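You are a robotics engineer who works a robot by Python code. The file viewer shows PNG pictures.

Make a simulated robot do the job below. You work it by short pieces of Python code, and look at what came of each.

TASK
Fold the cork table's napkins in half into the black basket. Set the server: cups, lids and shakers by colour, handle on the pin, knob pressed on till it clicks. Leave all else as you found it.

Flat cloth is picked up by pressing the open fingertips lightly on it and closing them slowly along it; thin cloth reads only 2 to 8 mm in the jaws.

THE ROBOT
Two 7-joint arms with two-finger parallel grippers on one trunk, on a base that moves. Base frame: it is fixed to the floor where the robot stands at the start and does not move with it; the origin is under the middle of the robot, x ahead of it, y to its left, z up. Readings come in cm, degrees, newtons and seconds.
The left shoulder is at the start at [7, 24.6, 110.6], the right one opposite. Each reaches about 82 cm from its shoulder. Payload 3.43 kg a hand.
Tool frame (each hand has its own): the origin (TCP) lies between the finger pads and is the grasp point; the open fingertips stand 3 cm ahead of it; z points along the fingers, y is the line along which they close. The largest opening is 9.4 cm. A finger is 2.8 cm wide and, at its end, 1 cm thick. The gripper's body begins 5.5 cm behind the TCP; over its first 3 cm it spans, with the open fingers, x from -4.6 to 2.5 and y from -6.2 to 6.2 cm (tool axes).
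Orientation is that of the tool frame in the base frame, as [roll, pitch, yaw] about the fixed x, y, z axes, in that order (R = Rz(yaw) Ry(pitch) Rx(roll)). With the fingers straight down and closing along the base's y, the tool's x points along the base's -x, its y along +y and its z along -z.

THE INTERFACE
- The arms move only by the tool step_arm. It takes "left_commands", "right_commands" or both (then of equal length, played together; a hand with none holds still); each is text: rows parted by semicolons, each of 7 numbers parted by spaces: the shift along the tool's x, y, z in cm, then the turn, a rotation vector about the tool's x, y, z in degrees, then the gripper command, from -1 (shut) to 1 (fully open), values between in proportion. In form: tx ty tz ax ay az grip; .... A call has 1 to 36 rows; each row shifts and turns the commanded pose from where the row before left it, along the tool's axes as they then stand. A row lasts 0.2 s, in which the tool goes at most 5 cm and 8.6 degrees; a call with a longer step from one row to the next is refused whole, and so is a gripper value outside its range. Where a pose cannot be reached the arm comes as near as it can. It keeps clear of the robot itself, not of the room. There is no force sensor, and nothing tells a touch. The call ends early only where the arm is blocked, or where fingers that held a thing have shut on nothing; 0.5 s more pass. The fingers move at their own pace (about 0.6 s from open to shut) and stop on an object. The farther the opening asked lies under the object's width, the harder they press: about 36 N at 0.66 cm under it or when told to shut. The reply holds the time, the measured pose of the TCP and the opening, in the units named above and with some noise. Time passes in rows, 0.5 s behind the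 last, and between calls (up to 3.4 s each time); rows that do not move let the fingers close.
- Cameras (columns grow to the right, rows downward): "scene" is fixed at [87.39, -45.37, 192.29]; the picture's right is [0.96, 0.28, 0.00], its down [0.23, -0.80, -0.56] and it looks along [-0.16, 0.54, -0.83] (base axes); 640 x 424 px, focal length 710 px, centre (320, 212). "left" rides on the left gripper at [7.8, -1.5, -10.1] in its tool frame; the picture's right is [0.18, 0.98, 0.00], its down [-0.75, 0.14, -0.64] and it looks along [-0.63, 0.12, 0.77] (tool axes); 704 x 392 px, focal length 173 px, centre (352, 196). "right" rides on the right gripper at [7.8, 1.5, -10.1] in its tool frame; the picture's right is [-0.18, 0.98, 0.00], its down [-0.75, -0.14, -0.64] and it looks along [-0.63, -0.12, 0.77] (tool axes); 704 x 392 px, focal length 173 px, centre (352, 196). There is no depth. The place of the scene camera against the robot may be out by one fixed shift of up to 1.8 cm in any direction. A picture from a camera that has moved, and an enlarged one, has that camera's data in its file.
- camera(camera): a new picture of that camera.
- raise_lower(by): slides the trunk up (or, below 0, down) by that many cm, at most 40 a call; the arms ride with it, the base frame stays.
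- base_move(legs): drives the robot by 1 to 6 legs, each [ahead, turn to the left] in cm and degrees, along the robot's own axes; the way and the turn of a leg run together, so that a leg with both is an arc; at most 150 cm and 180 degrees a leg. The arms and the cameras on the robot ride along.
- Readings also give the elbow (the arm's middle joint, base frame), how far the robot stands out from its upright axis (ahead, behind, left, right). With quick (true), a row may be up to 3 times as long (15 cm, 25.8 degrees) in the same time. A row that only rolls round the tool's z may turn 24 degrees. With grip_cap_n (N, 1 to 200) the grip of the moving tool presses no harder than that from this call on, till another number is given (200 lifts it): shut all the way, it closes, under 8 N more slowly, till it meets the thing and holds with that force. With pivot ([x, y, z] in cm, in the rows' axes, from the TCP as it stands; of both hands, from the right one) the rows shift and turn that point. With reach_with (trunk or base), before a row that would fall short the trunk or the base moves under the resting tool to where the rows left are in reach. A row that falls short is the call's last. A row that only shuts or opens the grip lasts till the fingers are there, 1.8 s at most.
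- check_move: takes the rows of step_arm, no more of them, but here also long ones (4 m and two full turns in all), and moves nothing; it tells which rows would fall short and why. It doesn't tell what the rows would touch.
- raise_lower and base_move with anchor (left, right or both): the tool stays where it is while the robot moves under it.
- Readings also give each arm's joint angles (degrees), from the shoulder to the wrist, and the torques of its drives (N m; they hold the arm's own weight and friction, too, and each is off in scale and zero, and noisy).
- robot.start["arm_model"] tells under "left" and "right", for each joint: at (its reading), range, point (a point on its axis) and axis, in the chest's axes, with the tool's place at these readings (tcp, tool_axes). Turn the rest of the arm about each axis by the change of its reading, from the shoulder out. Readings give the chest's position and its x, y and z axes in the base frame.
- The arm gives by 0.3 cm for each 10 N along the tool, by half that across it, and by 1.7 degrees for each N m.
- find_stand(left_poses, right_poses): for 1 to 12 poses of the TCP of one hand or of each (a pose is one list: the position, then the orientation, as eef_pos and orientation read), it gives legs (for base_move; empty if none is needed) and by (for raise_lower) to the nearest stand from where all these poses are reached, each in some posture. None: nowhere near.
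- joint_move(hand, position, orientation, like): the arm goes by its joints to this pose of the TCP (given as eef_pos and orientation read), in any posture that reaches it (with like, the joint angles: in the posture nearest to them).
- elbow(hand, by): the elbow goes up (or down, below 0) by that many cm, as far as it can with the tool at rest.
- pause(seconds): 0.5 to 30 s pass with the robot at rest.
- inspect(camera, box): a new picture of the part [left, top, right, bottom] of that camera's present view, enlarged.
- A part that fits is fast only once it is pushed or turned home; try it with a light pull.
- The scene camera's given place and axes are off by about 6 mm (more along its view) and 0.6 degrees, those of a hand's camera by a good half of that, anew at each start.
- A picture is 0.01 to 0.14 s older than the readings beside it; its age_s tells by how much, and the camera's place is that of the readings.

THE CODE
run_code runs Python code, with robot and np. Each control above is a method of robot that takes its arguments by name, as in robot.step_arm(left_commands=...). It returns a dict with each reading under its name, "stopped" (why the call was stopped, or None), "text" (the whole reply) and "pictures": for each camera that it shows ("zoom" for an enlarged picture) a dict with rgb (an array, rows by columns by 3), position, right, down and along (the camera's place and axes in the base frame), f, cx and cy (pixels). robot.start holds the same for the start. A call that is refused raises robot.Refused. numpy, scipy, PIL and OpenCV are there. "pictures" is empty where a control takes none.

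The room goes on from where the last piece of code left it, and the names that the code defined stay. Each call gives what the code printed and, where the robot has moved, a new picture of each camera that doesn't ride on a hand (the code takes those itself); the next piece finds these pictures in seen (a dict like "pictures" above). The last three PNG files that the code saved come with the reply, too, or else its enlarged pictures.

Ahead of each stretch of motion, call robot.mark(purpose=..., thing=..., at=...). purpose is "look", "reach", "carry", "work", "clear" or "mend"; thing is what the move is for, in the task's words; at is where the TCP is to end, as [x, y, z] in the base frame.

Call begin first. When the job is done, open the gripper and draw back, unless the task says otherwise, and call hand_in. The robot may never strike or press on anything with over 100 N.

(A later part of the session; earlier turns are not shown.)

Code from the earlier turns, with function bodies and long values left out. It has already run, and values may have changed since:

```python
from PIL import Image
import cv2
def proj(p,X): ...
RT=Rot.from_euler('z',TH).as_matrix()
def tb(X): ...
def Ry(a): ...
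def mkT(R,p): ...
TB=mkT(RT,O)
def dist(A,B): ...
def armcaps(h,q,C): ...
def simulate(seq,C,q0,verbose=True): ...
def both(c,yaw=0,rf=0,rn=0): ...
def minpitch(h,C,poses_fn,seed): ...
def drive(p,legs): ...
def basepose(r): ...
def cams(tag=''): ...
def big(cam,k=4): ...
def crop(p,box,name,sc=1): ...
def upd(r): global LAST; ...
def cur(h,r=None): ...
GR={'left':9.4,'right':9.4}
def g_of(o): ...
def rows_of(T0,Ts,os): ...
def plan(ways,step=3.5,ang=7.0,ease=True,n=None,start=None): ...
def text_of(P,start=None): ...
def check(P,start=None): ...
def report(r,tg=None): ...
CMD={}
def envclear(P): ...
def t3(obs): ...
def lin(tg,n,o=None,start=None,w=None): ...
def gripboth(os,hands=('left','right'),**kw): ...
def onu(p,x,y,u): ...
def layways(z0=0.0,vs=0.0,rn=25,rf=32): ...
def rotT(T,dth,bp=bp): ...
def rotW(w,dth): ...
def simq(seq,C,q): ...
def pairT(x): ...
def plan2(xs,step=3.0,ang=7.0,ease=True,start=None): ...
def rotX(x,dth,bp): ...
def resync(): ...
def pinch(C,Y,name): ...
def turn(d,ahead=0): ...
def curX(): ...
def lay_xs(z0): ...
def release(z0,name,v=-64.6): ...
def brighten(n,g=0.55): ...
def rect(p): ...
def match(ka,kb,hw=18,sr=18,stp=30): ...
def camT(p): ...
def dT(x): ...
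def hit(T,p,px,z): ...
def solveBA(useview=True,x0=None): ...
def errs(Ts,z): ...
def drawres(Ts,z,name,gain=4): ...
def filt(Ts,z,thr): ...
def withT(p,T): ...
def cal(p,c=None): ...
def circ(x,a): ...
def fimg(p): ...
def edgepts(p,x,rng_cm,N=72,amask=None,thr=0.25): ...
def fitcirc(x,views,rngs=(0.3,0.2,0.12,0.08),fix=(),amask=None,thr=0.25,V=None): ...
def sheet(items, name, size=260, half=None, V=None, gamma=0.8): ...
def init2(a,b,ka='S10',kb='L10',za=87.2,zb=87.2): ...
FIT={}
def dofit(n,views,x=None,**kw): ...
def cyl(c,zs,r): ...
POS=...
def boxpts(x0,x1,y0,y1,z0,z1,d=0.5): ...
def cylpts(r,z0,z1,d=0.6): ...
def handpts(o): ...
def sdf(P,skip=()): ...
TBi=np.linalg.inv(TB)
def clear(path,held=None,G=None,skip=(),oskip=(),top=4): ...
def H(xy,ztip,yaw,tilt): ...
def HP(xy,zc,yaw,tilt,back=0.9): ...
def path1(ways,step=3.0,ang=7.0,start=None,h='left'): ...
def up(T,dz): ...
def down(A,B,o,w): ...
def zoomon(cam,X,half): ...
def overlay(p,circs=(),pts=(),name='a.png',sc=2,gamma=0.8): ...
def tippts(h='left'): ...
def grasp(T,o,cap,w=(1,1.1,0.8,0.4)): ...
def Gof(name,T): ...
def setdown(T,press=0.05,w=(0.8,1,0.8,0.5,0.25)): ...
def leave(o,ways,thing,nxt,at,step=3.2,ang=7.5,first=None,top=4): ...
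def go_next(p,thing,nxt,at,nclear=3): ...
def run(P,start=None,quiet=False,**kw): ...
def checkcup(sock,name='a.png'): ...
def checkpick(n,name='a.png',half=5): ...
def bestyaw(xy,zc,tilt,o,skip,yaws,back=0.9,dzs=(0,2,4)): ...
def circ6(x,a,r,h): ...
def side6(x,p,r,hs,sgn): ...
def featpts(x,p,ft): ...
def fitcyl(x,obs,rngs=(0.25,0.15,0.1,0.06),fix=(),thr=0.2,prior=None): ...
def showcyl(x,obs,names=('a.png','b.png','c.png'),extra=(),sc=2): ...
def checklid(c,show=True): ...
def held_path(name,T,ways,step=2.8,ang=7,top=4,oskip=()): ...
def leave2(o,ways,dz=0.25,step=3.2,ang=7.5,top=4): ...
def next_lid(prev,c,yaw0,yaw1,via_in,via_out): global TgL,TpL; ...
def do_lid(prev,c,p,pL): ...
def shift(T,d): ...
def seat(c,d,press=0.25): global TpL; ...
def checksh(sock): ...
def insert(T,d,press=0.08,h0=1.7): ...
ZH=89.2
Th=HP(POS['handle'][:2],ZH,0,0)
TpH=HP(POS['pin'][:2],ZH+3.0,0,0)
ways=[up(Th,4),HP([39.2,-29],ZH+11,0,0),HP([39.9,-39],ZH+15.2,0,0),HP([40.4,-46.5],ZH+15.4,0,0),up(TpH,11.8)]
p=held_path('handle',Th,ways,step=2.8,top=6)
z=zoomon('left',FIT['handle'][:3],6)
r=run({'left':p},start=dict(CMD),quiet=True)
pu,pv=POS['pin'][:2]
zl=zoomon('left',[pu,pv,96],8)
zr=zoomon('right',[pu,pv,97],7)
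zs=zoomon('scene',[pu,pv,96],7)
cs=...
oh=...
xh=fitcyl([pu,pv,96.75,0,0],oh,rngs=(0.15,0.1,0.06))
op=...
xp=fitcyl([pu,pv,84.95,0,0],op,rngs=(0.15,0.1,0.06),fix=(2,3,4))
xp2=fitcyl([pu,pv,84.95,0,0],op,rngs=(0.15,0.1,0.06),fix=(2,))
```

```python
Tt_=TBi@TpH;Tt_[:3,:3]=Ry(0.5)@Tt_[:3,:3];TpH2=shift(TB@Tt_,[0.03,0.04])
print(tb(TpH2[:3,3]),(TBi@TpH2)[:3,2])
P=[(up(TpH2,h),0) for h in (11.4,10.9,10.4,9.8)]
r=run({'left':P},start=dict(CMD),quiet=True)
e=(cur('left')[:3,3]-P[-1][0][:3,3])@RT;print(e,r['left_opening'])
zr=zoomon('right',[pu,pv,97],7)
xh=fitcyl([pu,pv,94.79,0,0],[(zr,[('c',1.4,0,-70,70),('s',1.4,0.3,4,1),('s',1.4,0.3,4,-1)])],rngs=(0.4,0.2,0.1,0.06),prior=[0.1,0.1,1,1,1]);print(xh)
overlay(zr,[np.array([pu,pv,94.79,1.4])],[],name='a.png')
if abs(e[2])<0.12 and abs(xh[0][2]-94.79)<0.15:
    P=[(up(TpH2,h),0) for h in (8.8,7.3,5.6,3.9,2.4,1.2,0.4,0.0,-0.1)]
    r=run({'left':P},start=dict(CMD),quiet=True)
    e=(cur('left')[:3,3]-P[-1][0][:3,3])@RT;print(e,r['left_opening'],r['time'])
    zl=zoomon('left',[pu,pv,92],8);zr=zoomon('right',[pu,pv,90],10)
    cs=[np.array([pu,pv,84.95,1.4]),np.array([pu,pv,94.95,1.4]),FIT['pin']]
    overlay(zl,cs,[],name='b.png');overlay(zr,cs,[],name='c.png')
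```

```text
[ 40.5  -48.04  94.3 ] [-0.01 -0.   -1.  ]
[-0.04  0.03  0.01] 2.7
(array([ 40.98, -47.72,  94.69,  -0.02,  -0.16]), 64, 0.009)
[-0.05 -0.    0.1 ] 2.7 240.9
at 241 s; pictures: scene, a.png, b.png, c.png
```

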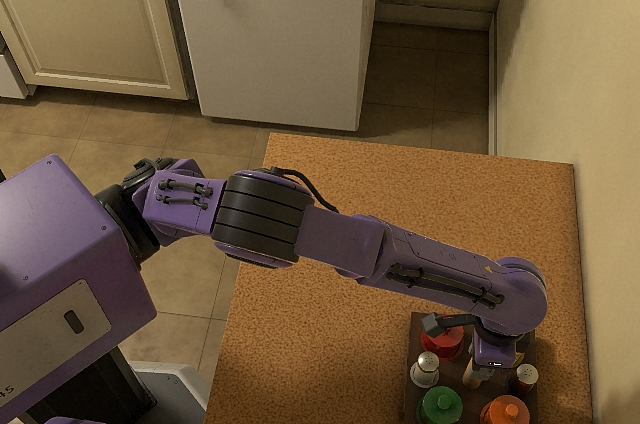

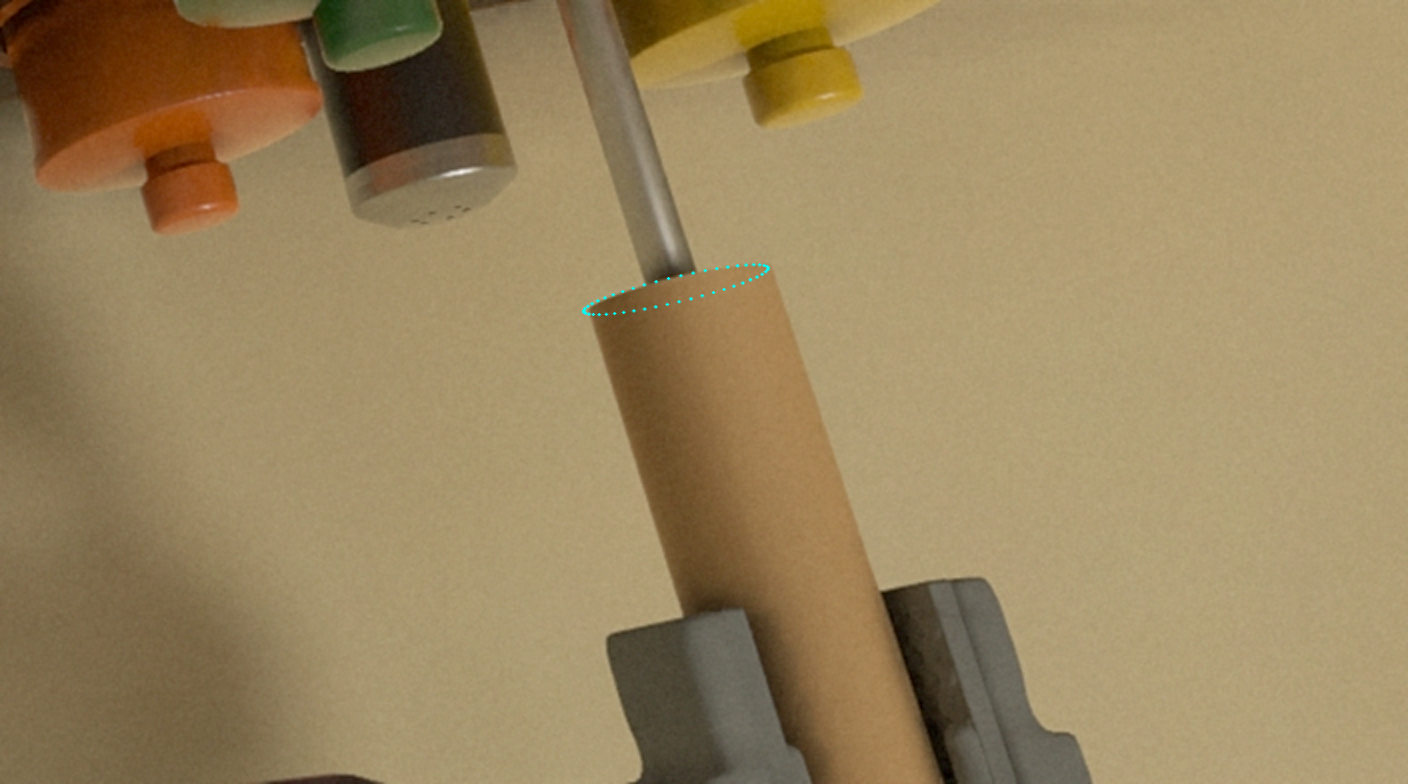

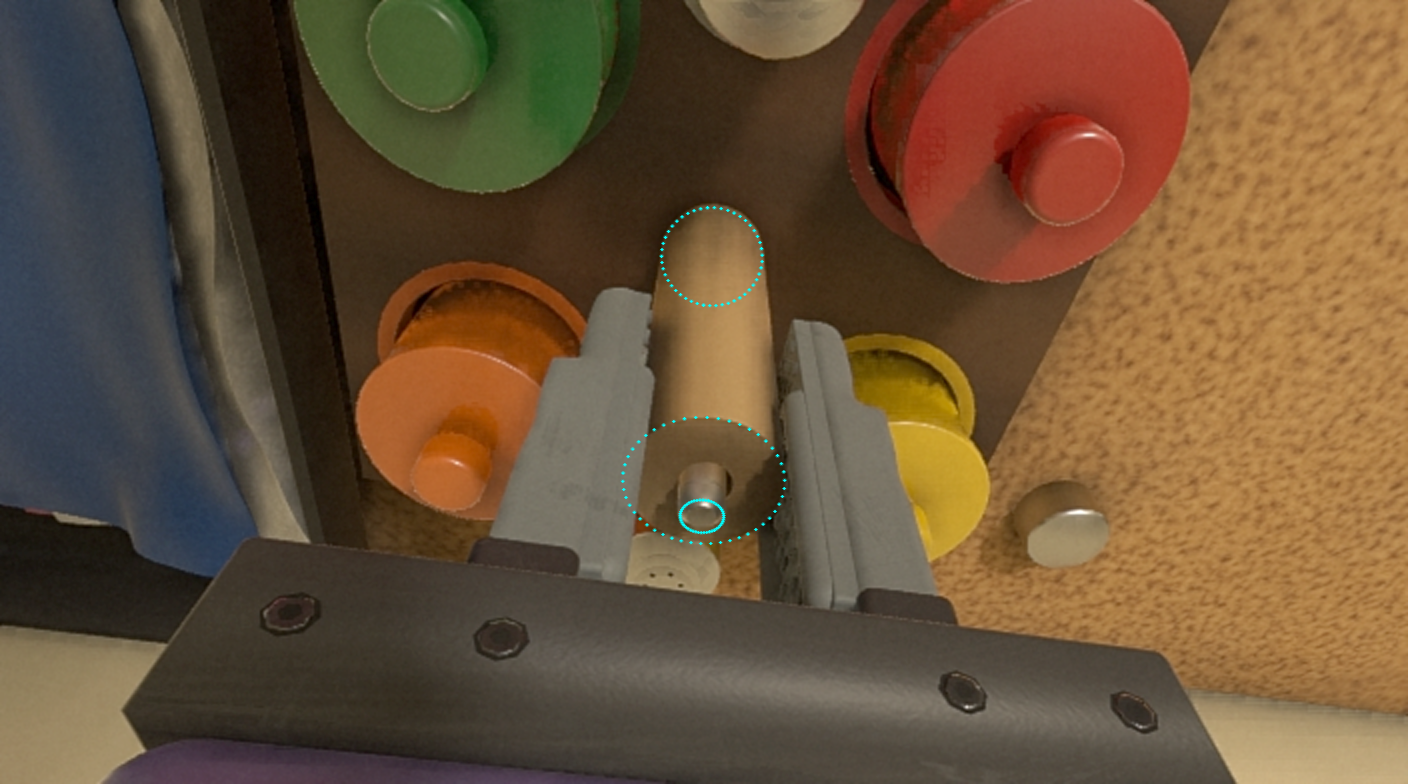

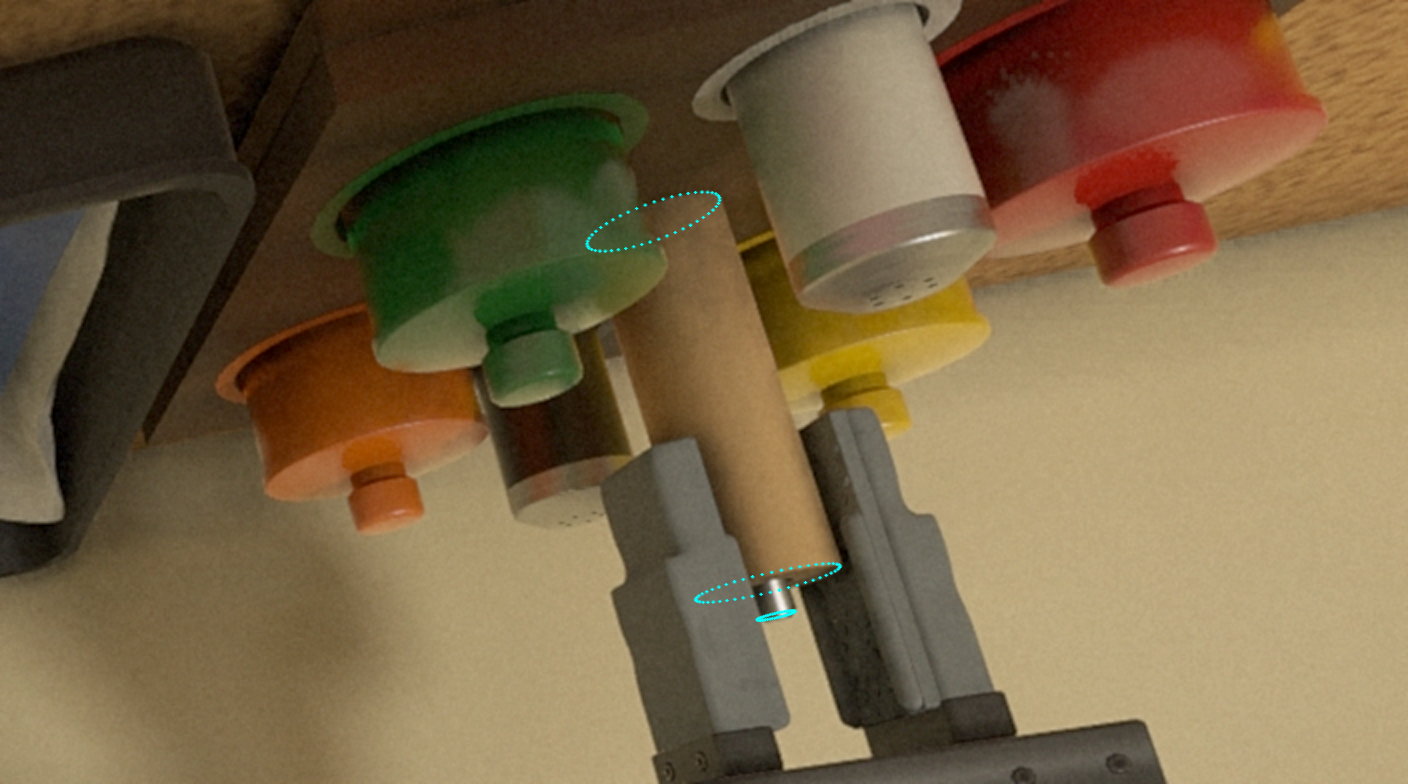

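```python
POS['handle']=np.array([pu,pv,84.95])
ZK=81.95+0.25+0.9
bestyaw(POS['knob'][:2],ZK,0,4.5,('knob',),[-60,-45,-35,-25,-15,0],dzs=(0,2,4,6))
Tk=HP(POS['knob'][:2],ZK,-35,0)
GR0=GR['left']
p=leave2(4.2,[(up(CMD['left'],5.6),4.4),(HP([44,-41],98.5,-12,0),4.5),(HP([48.6,-33.5],93.5,-30,0),4.5),(up(Tk,3.4),4.5)],dz=0.1,top=8)
GR['left']=GR0
for T,o in p: print(np.round(tb(T[:3,3]),1),round(o,1),clear([(T,o)],top=2))
TpK=HP([pu,pv],ZK+13.0,-20,0)
pk=held_path('knob',Tk,[up(Tk,4),HP([48.6,-34.5],ZK+11.5,-32,0),HP([44.5,-42],ZK+16,-25,0),up(TpK,1.8)],top=6)
check({'left':p+down(up(Tk,3.4),Tk,4.5,(1,1,0.5))+pk+down(up(TpK,1.8),up(TpK,-2),0,(1,1,1))},dict(CMD))
```

```text
-60 [('hand-table', 0.25), ('hand-server', 1.78), ('hand-lid_yellow', 2.63)]
-45 [('hand-table', 0.25), ('hand-server', 1.15), ('hand-lid_yellow', 2.38)]
-35 [('hand-table', 0.25), ('hand-server', 0.89), ('hand-lid_yellow', 2.51)]
-25 [('hand-table', 0.25), ('hand-server', 0.75), ('hand-lid_yellow', 2.62)]
-15 [('hand-table', 0.25), ('hand-server', 0.75), ('hand-lid_yellow', 2.56)]
0 [('hand-table', 0.25), ('hand-server', 1.0), ('hand-lid_yellow', 2.38)]
leave 12 rows [('hand-handle', (0.68, 0)), ('hand-pin', (1.51, 3)), ('hand-server', (1.81, 11)), ('hand-knob', (1.97, 11)), ('hand-lid_yellow', (3.37, 10)), ('hand-cup_yellow', (3.52, 10)), ('hand-table', (3.65, 11)), ('hand-lid_green', (4.06, 0))]
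[ 40.5 -48.   94.3] 4.2 [('hand-handle', (0.66, 0)), ('hand-pin', (1.66, 0))]
[ 40.5 -48.   95.5] 4.2 [('hand-handle', (0.68, 0)), ('hand-pin', (1.68, 0))]
[ 40.5 -48.   98. ] 4.3 [('hand-handle', (0.71, 0)), ('hand-pin', (1.71, 0))]
[ 40.8 -47.3 100.1] 4.4 [('hand-pin', (1.57, 0)), ('hand-handle', (2.18, 0))]
[ 42.2 -44.6 100.5] 4.5 [('hand-pin', (1.51, 0)), ('hand-handle', (2.5, 0))]
[ 43.5 -41.8 100.6] 4.5 [('hand-handle', (3.36, 0)), ('hand-pin', (3.49, 0))]
[ 45.  -39.2 100.3] 4.5 [('hand-handle', (5.66, 0)), ('hand-pin', (6.11, 0))]
[ 46.5 -36.8  99.1] 4.5 [('hand-lid_yellow', (5.74, 0)), ('hand-handle', (7.72, 0))]
[ 47.8 -34.7  97.3] 4.5 [('hand-lid_yellow', (5.21, 0)), ('hand-cup_yellow', (6.39, 0))]
[ 48.8 -33.2  94.9] 4.5 [('hand-lid_yellow', (4.6, 0)), ('hand-cup_yellow', (4.96, 0))]
[ 49.4 -32.5  91.9] 4.5 [('hand-lid_yellow', (3.81, 0)), ('hand-cup_yellow', (4.13, 0))]
[ 49.6 -32.3  89.7] 4.5 [('hand-server', (2.38, 0)), ('hand-knob', (2.99, 0))]
[ 49.6 -32.2  88.6] 4.5 [('hand-server', (1.81, 0)), ('hand-knob', (1.97, 0))]
knob 13 rows [('obj-pin', (1.17, 11)), ('hand-table', (1.29, 0)), ('hand-pin', (1.42, 11)), ('hand-server', (1.47, 0)), ('obj-handle', (1.81, 12)), ('hand-handle', (2.06, 12))]
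32 rows
every row is in reach
at 241 s; pictures: scene
```

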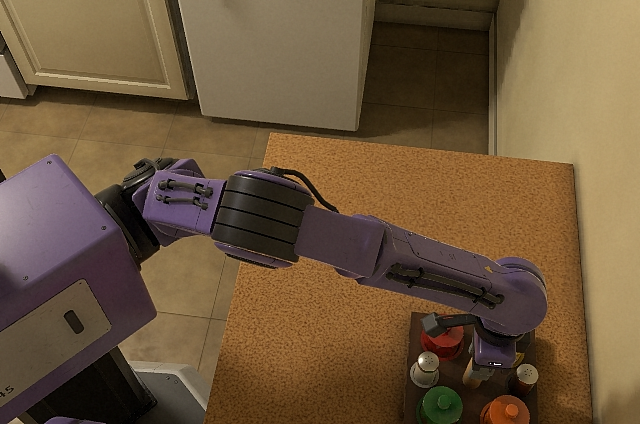

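```python
Tk=HP(POS['knob'][:2],ZK,0,0)
p=leave2(4.2,[(up(CMD['left'],6.0),4.4),(HP([44,-41],98.8,0,0),4.5),(HP([48.8,-33.2],93.5,0,0),4.5),(up(Tk,3.4),4.5)],dz=0.1,top=8)
check({'left':p+down(up(Tk,3.4),Tk,4.5,(1,1,0.5))},dict(CMD))
r=go_next(p,'handle','knob',Tk)
d=checkpick('knob',name='a.png',half=5);print(d)
zk=zoomon('left',[49.62,-32.25,83],5);zs=zoomon('scene',[pu,pv,94],7);zr=zoomon('right',[pu,pv,95],5)
ok=[(zk,[('c',1.55,0,-70,70),('s',1.55,0.2,1.4,1),('s',1.55,0.2,1.4,-1)])]
xk=fitcyl([49.62,-32.25,81.95,0,0],ok,rngs=(0.15,0.1,0.06),fix=(2,3,4));print(xk)
overlay(zr,[np.array([pu,pv,94.95,1.4])],[],name='b.png');overlay(zs,[np.array([pu,pv,94.95,1.4])],[],name='c.png')
```

```text
leave 13 rows [('hand-handle', (0.67, 0)), ('hand-pin', (1.67, 0)), ('hand-knob', (1.97, 12)), ('hand-server', (2.01, 12)), ('hand-lid_yellow', (3.31, 11)), ('hand-cup_yellow', (3.45, 11)), ('hand-table', (3.65, 12)), ('hand-lid_green', (4.02, 0))]
17 rows
every row is in reach
at 244.5 [ 49.58 -32.21  88.62] [121.2, 28.4, -43.8, 62.1, 48.2, -71.9, 0.5] None
knob (array([ 49.55, -32.23,  83.67,   1.55]), 68, 0.012042881094100422) [ 49.63 -32.25  83.67   1.55]
[-0.08  0.02]
(array([ 49.49, -32.26,  81.95,   0.  ,   0.  ]), 25, 0.016)
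at 245 s; pictures: scene, a.png, b.png, c.png
```

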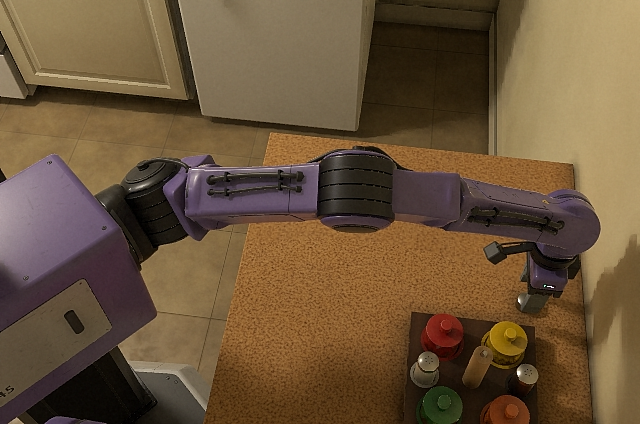

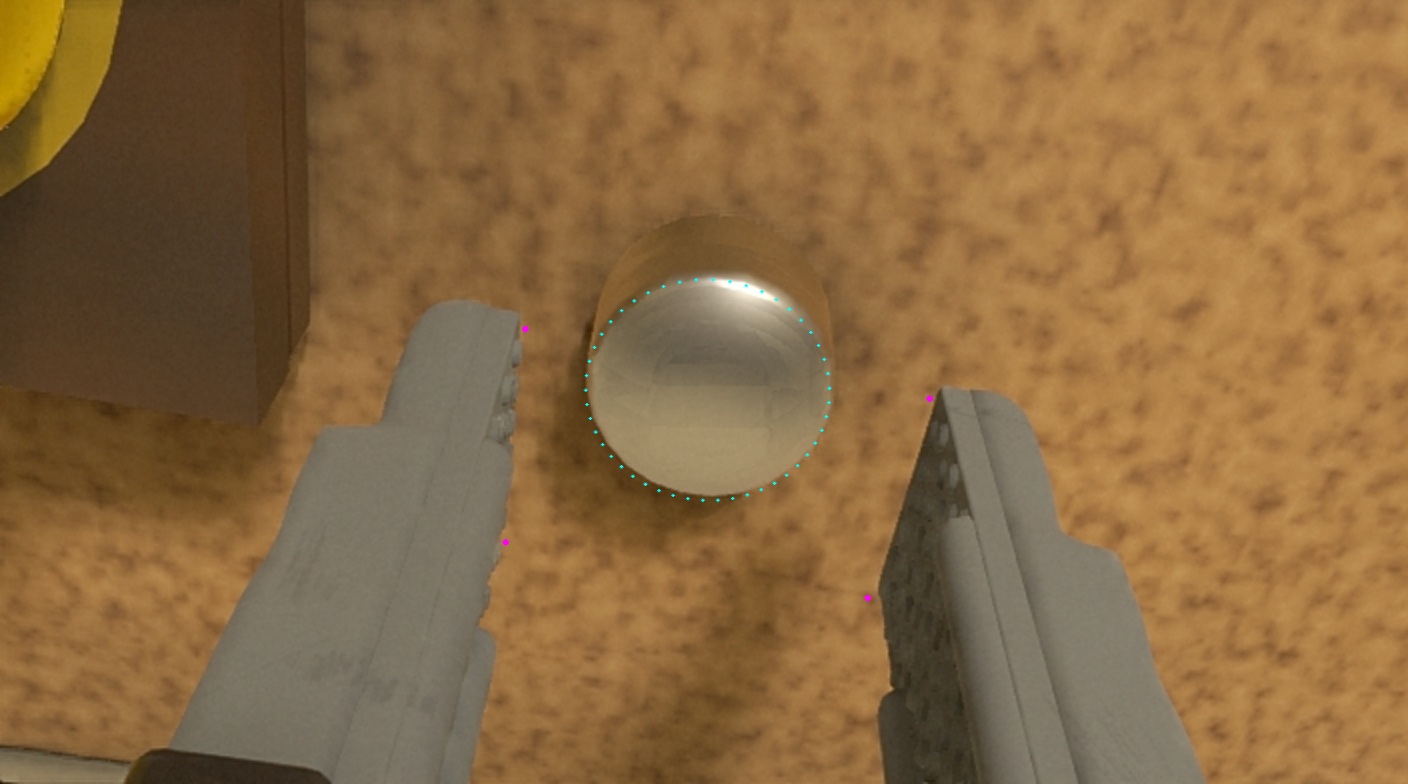

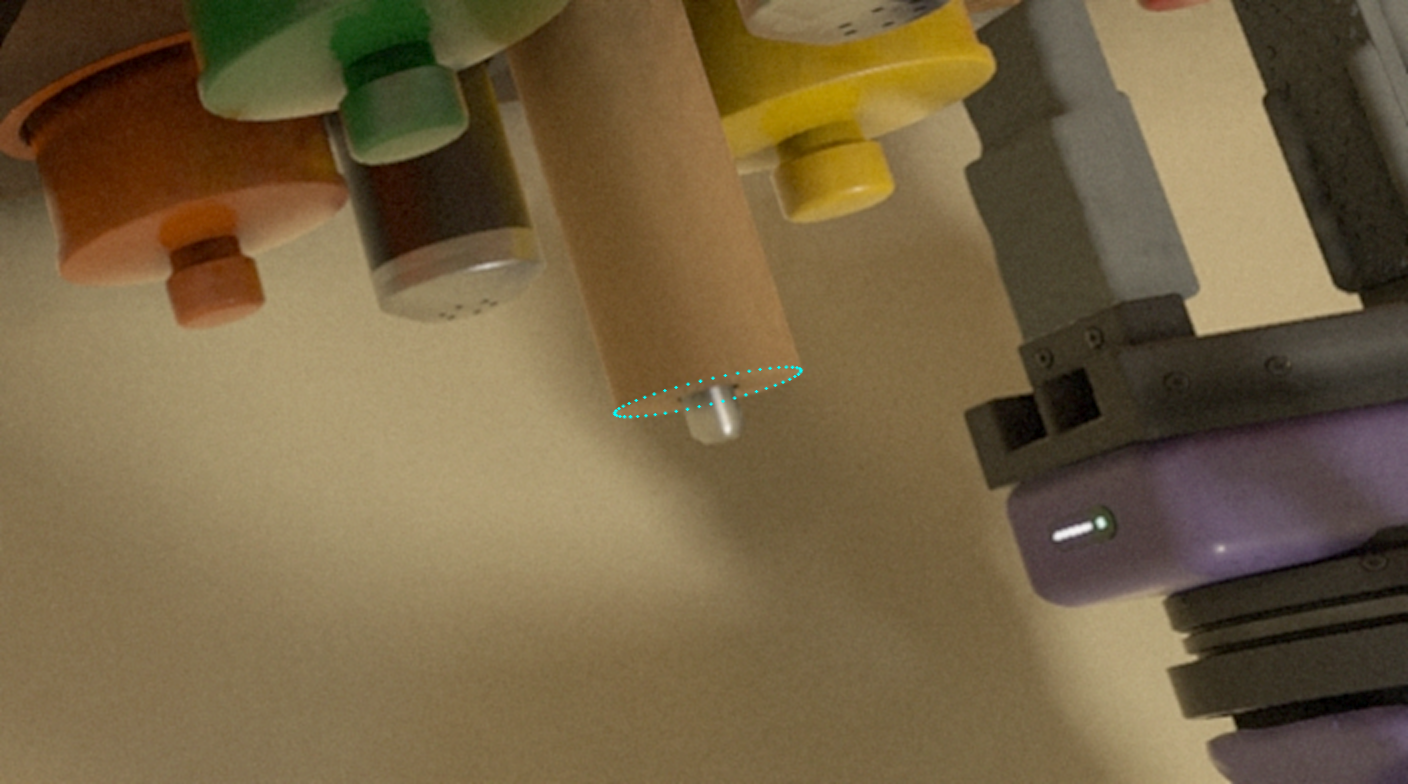

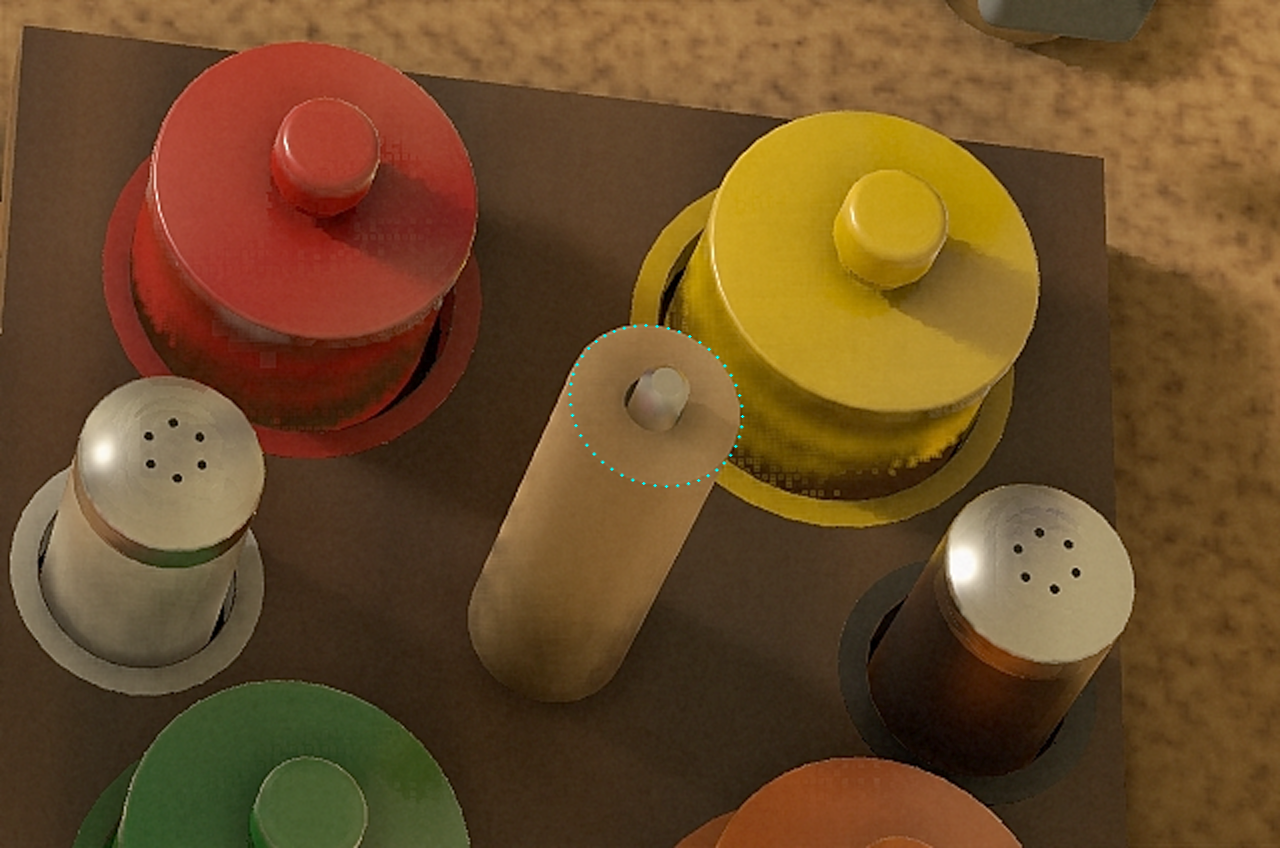

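```python
POS['knob'][:2]=[49.59,-32.23];ZK=81.95+0.2+0.9
Tk=HP(POS['knob'][:2],ZK,0,0)
robot.mark(purpose='reach',thing='knob',at=list(map(float,Tk[:3,3])))
r=grasp(Tk,4.4,200,w=(1,1,0.5))
zk0=zoomon('left',[49.6,-32.23,83],4);overlay(zk0,[np.array([49.55,-32.23,83.67,1.55]),np.array([49.55,-32.23,81.95,1.6])],tippts(),name='a.png')
TpK=HP([pu,pv],ZK+13.0,0,0)
pk=held_path('knob',Tk,[up(Tk,4),HP([48.8,-33.8],ZK+11.5,0,0),HP([44.5,-41.5],ZK+16,0,0),HP([41.0,-47.2],ZK+15.6,0,0),up(TpK,1.7)],top=8)
for T,o in pk: print(np.round(tb(T[:3,3]),1))
```

```text
grasp: t 246.1 opening 3.04 err [-0.07  0.04 -0.01] None
knob 13 rows [('hand-table', (1.26, 0)), ('obj-pin', (1.35, 12)), ('hand-pin', (1.46, 12)), ('obj-handle', (1.71, 12)), ('hand-server', (1.72, 0)), ('hand-handle', (1.91, 12)), ('hand-lid_yellow', (3.16, 0)), ('obj-server', (3.61, 0))]
[ 49.6 -32.2  86.2]
[ 49.6 -32.2  88.3]
[ 49.5 -32.3  91. ]
[ 49.3 -32.8  93.6]
[ 48.9 -33.6  96.1]
[ 48.2 -35.   98.2]
[ 47.1 -37.   99.6]
[ 45.9 -39.1 100.7]
[ 44.6 -41.4 101.1]
[ 43.2 -43.6 101.1]
[ 41.8 -45.9 100.9]
[ 40.8 -47.5 100.5]
[ 40.5 -48.1  99.9]
at 246 s; pictures: scene, a.png
```

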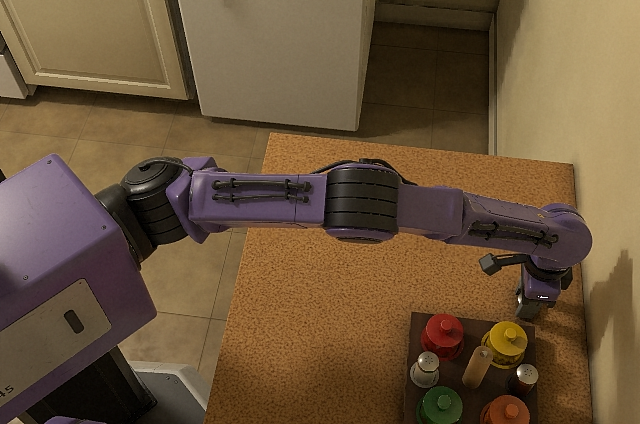

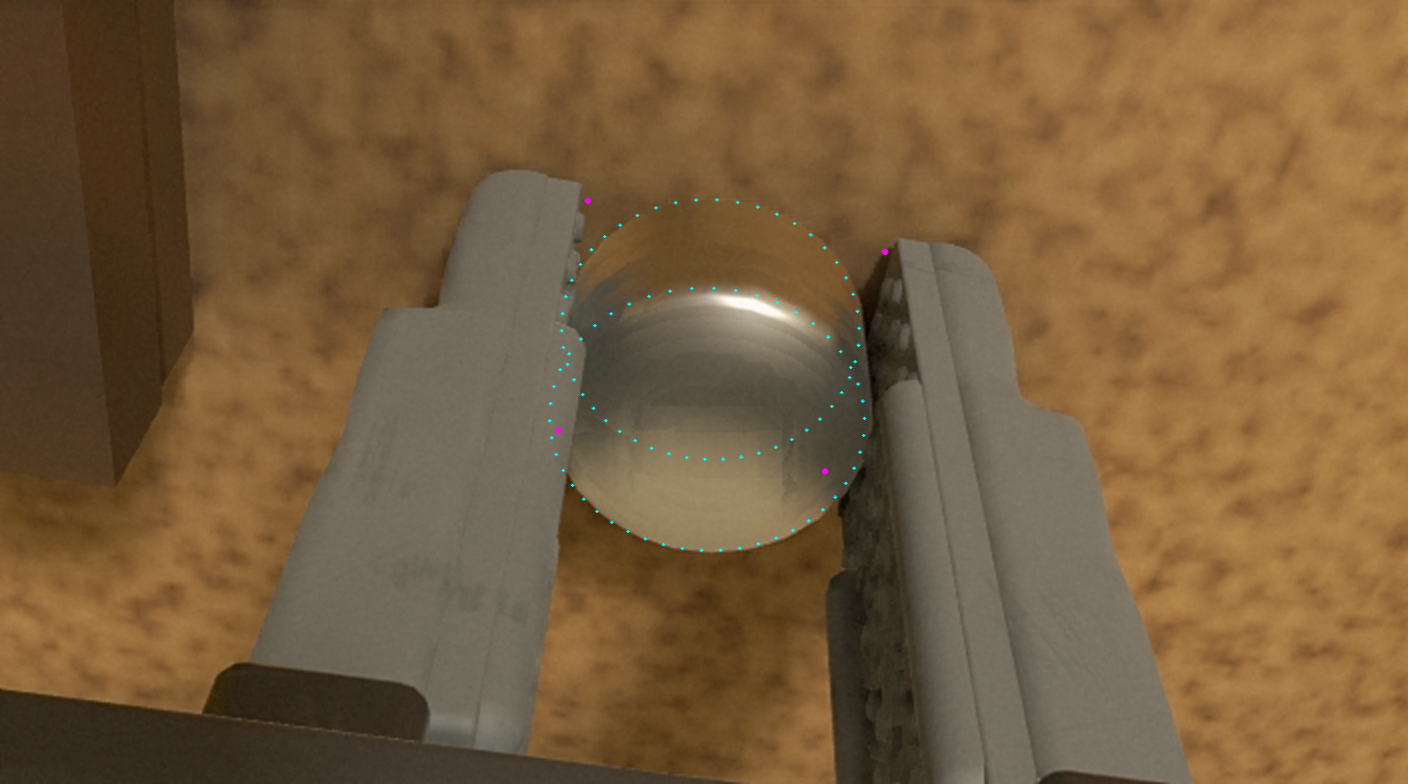

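```python
robot.mark(purpose='carry',thing='knob',at=list(map(float,TpK[:3,3])))
r=run({'left':pk},start=dict(CMD),quiet=True)
print(r['time'],tb(cur('left')[:3,3]),r['left_opening'],r['left_joint angles'])
zl=zoomon('left',[pu,pv,96],4.5);zr=zoomon('right',[pu,pv,96.5],4);zs=zoomon('scene',[pu,pv,96],5)
cs=[np.array([pu,pv,96.65,1.6]),np.array([pu,pv,98.37,1.55]),np.array([pu,pv,94.95,1.4]),FIT['pin']]
overlay(zl,cs,[],name='a.png');overlay(zr,cs,[],name='b.png');overlay(zs,cs,[],name='c.png')
```

```text
249.3 [ 40.41 -48.02  99.81] 3.04 [140.0, -2.0, -42.6, 89.4, 51.6, -74.8, 12.7]
at 249 s; pictures: scene, a.png, b.png, c.png
```

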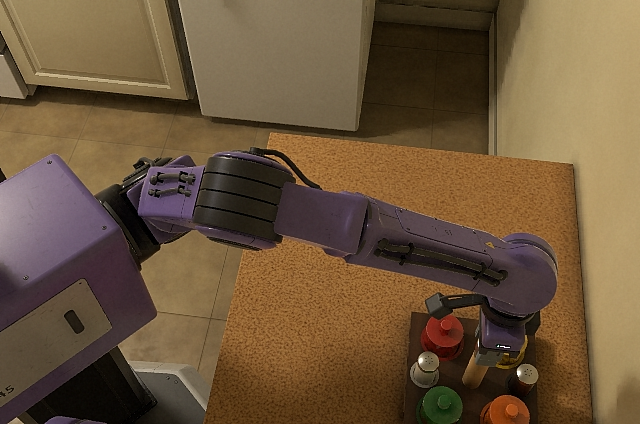

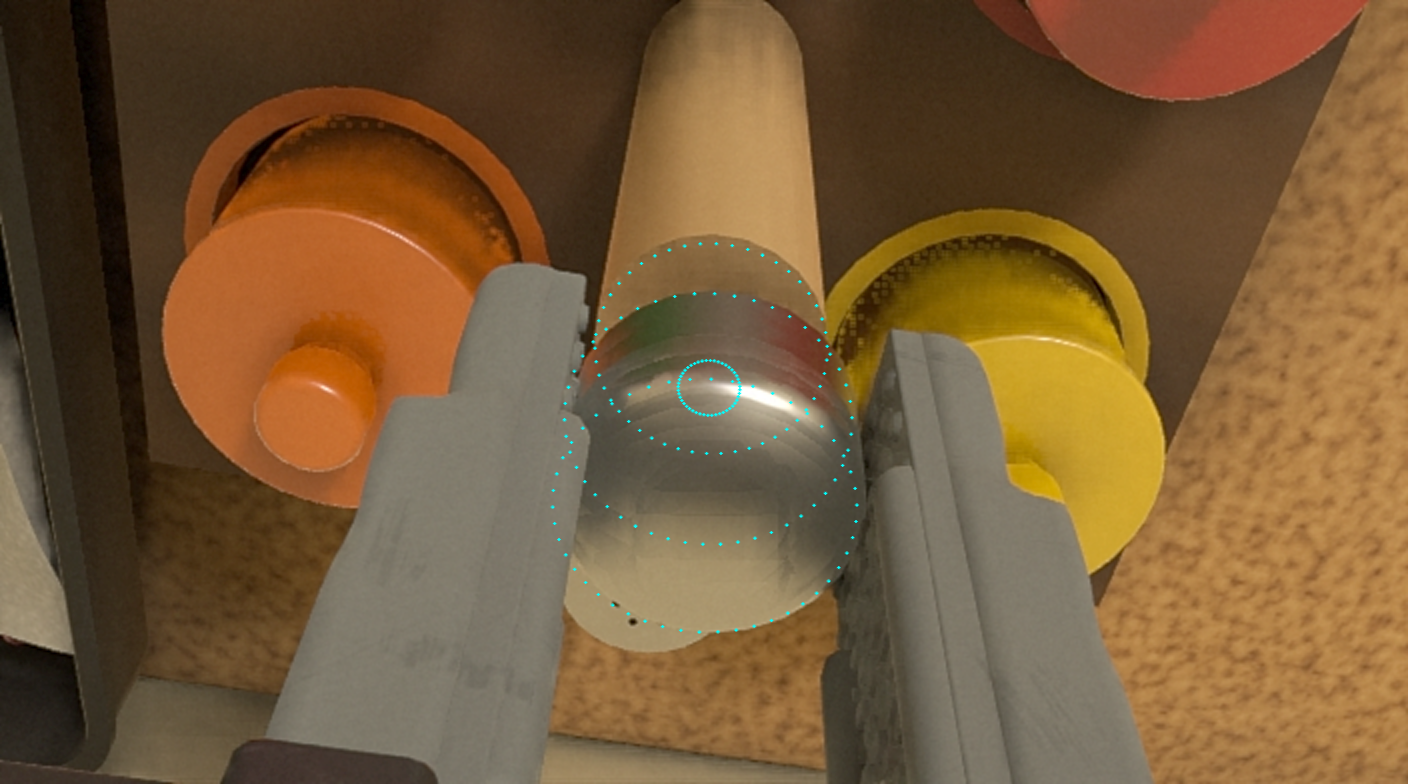

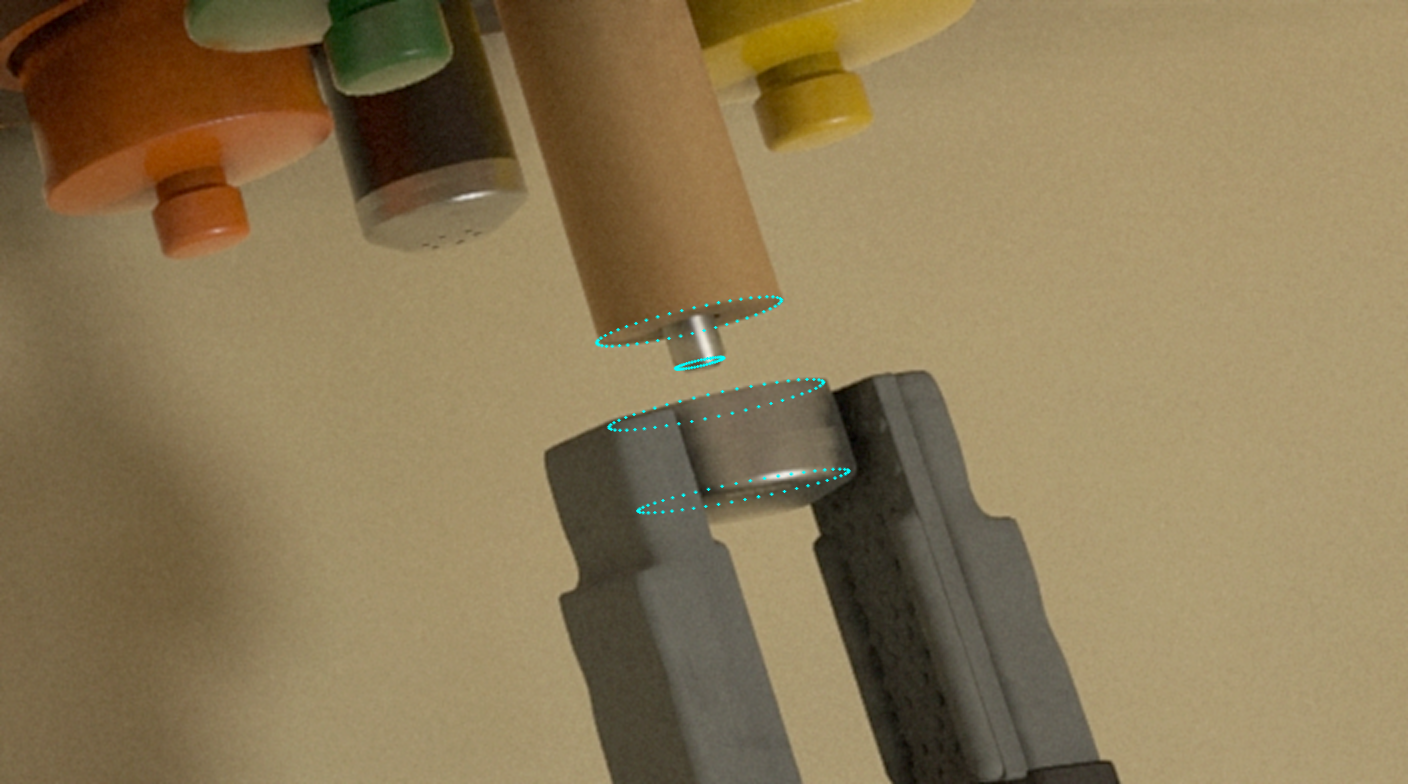

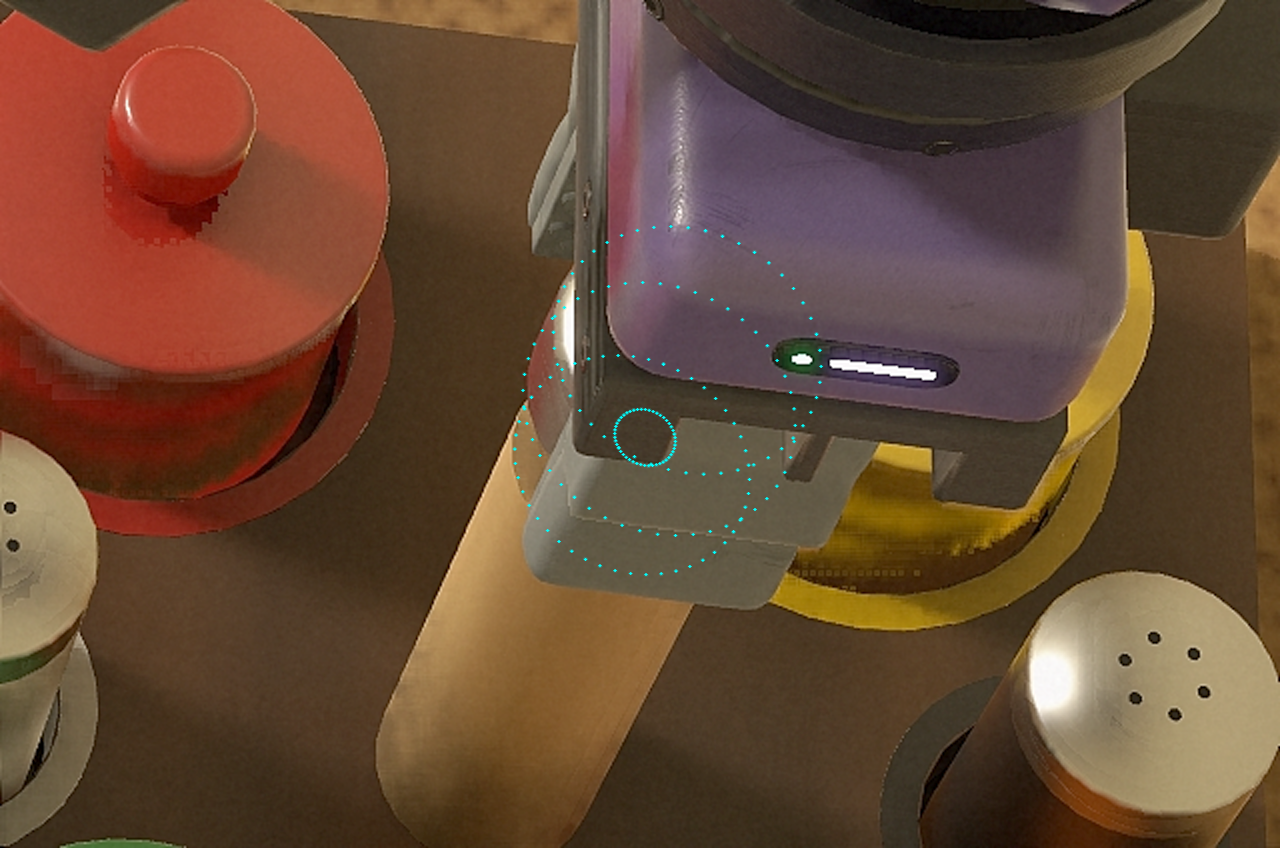

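```python
TpK2=shift(TpK,[-0.02,-0.06])
robot.mark(purpose='work',thing='knob',at=list(map(float,TpK2[:3,3])))
def hk(n=3):
    v=[]
    for i in range(n):
        rr=robot.camera(camera='right')
        if 'left_eef_pos' in rr: v.append(np.array(rr['left_eef_pos']))
    return (np.mean(v,0)-TpK2[:3,3])@RT if v else None
r=run({'left':[(up(TpK2,h),0) for h in (1.3,0.95,0.6,0.3)]},start=dict(CMD),quiet=True)
print('height over seat',(cur('left')[:3,3]-TpK2[:3,3])@RT,r['left_opening'],hk(),[k for k in r.keys()])
print(r['left_torques'] if 'left_torques' in r else r['text'])
zr=zoomon('right',[pu,pv,96],4);zl=zoomon('left',[pu,pv,96],4.5)
cs=[np.array([pu,pv,95.25,1.6]),np.array([pu,pv,94.95,1.4])]
overlay(zr,cs,[],name='a.png');overlay(zl,cs,[],name='b.png')
```

```text
height over seat [-0.02  0.03  0.31] 3.04 None ['stopped', 'text', 'time', 'left_eef_pos', 'left_orientation', 'left_opening', 'left_joint angles', 'left_joint torques', 'left_elbow', 'right_eef_pos', 'right_orientation', 'right_opening', 'right_joint angles', 'right_joint torques', 'right_elbow', "left joints allow a turn about the tool's z of", 'trunk travel left (down, up)', 'robot x, y, heading', 'stands out', 'chest position', 'chest axes', 'pictures']
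time: 250.5
left_eef_pos: [98.22, -0.29, 98.46]
left_orientation: [-179.9, 0.0, -171.5]
left_opening: 3.04
left_joint angles: [138.8, -1.6, -42.0, 89.8, 51.5, -72.8, 11.8]
left_joint torques: [14.49, -4.62, -3.51, -6.79, 0.08, 0.23, 0.08]
left_elbow: [68.4, -7.7, 131.1]
right_eef_pos: [68.63, -32.92, 100.98]
right_orientation: [-179.8, 38.2, -177.1]
right_opening: 4.01
right_joint angles: [88.0, 27.0, 101.0, 125.8, -89.6, -98.3, 93.4]
right_joint torques: [15.34, -1.35, 6.88, 0.32, -0.63, 0.01, -0.13]
right_elbow: [41.1, -62.6, 110.3]
left joints allow a turn about the tool's z of: [250.0, -160.0]
trunk travel left (down, up): [-68.7, 15.3]
robot x, y, heading: [30.84, -14.51, -32.5]
stands out: [54.0, 27.0, 54.0, 41.0]
chest position: [31.17, -14.57, 110.68]
chest axes: [[0.8435, -0.5371, -0.0001], [0.5371, 0.8435, -0.0001], [0.0001, 0.0, 1.0]]
at 251 s; pictures: scene, a.png, b.png
```

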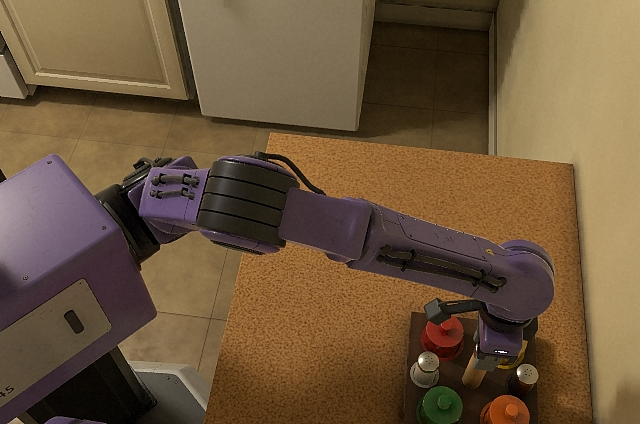

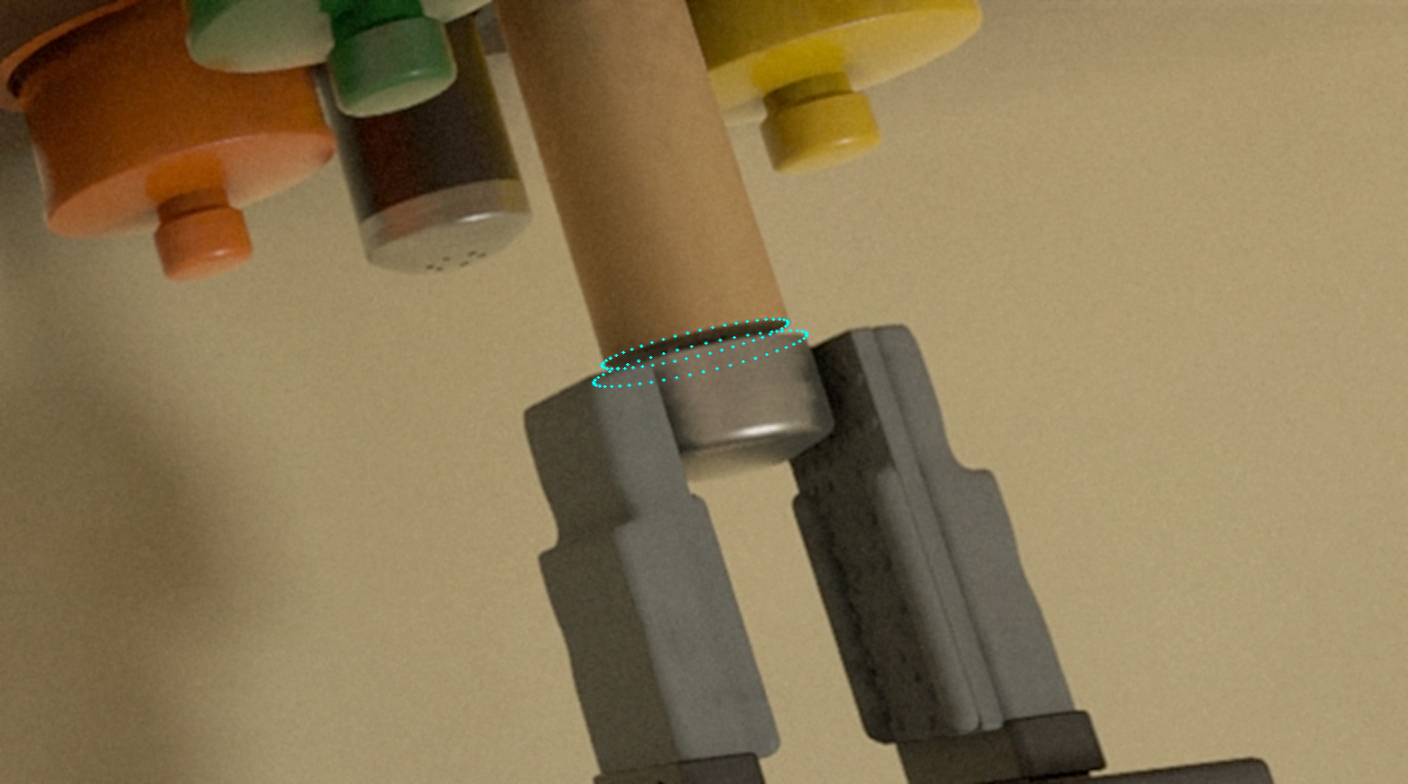

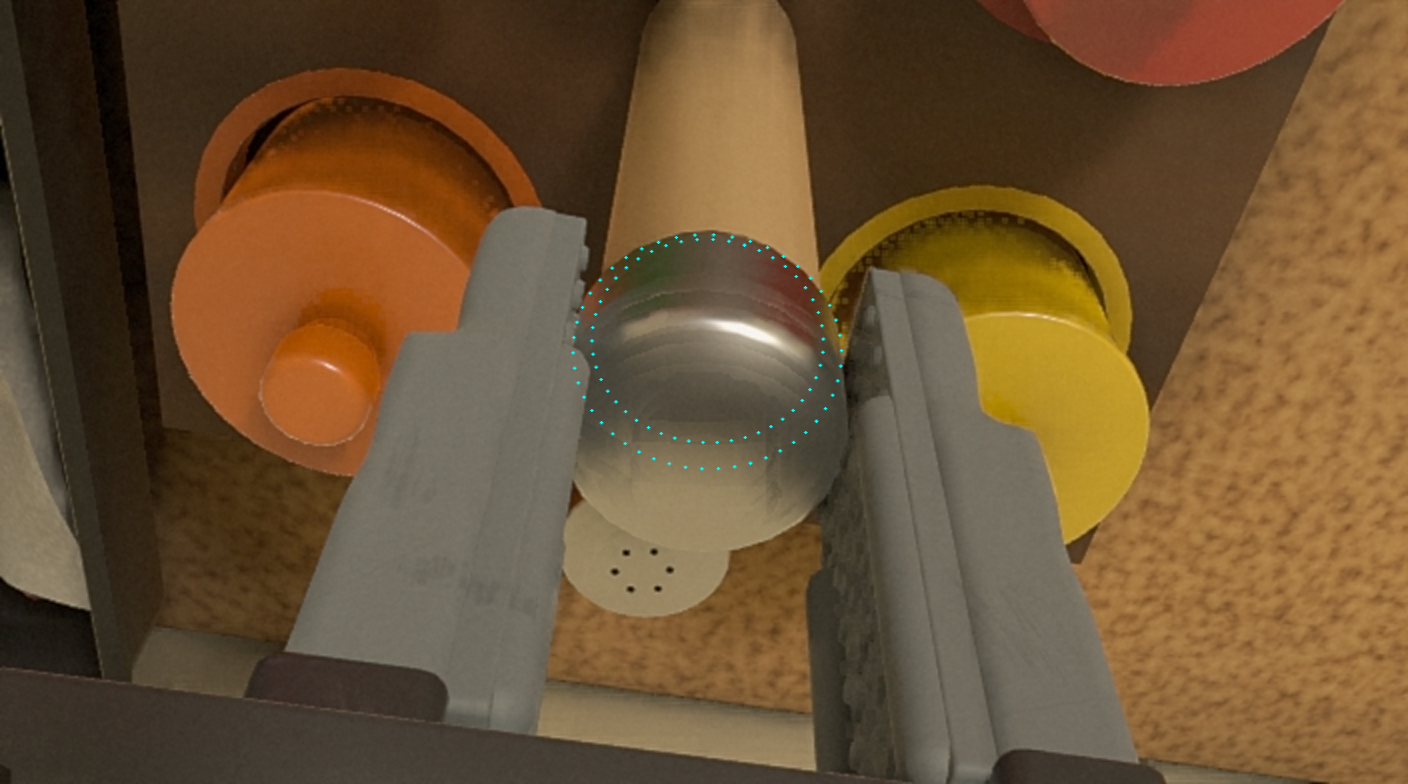

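```python
zr_free=zr;zl_free=zl
r=run({'left':[(up(TpK2,h),0) for h in (0.05,-0.2,-0.45,-0.7)]},start=dict(CMD),quiet=True)
print('height over seat',(cur('left')[:3,3]-TpK2[:3,3])@RT,r['left_opening'],r['left_joint torques'],r['left_orientation'])
zr=zoomon('right',[pu,pv,96],4);zl=zoomon('left',[pu,pv,96],4.5)
def crop(p,c,hw,hh,s=6,gam=0.7):
    q=proj(p,np.array([c]))[0];M=np.array([[s,0,hw*s-q[0]*s],[0,s,hh*s-q[1]*s]],float)
    im=cv2.warpAffine(p['rgb'],M,(2*hw*s,2*hh*s),flags=cv2.INTER_CUBIC)
    return (255*(im/255)**gam).astype(np.uint8)[::-1,::-1]
Image.fromarray(np.hstack([crop(z_,[pu,pv,95.6],70,60,5) for z_ in (zr_free,zr)])).save('a.png')
overlay(zl,[np.array([pu,pv,94.95,1.6])],[],name='b.png')
zr_p1=zr
```

```text
height over seat [-0.07  0.01  0.13] 3.04 [8.1, -1.88, -0.62, -2.0, 0.1, -0.12, -0.01] [180.0, 0.5, -171.6]
at 252 s; pictures: scene, a.png, b.png
```

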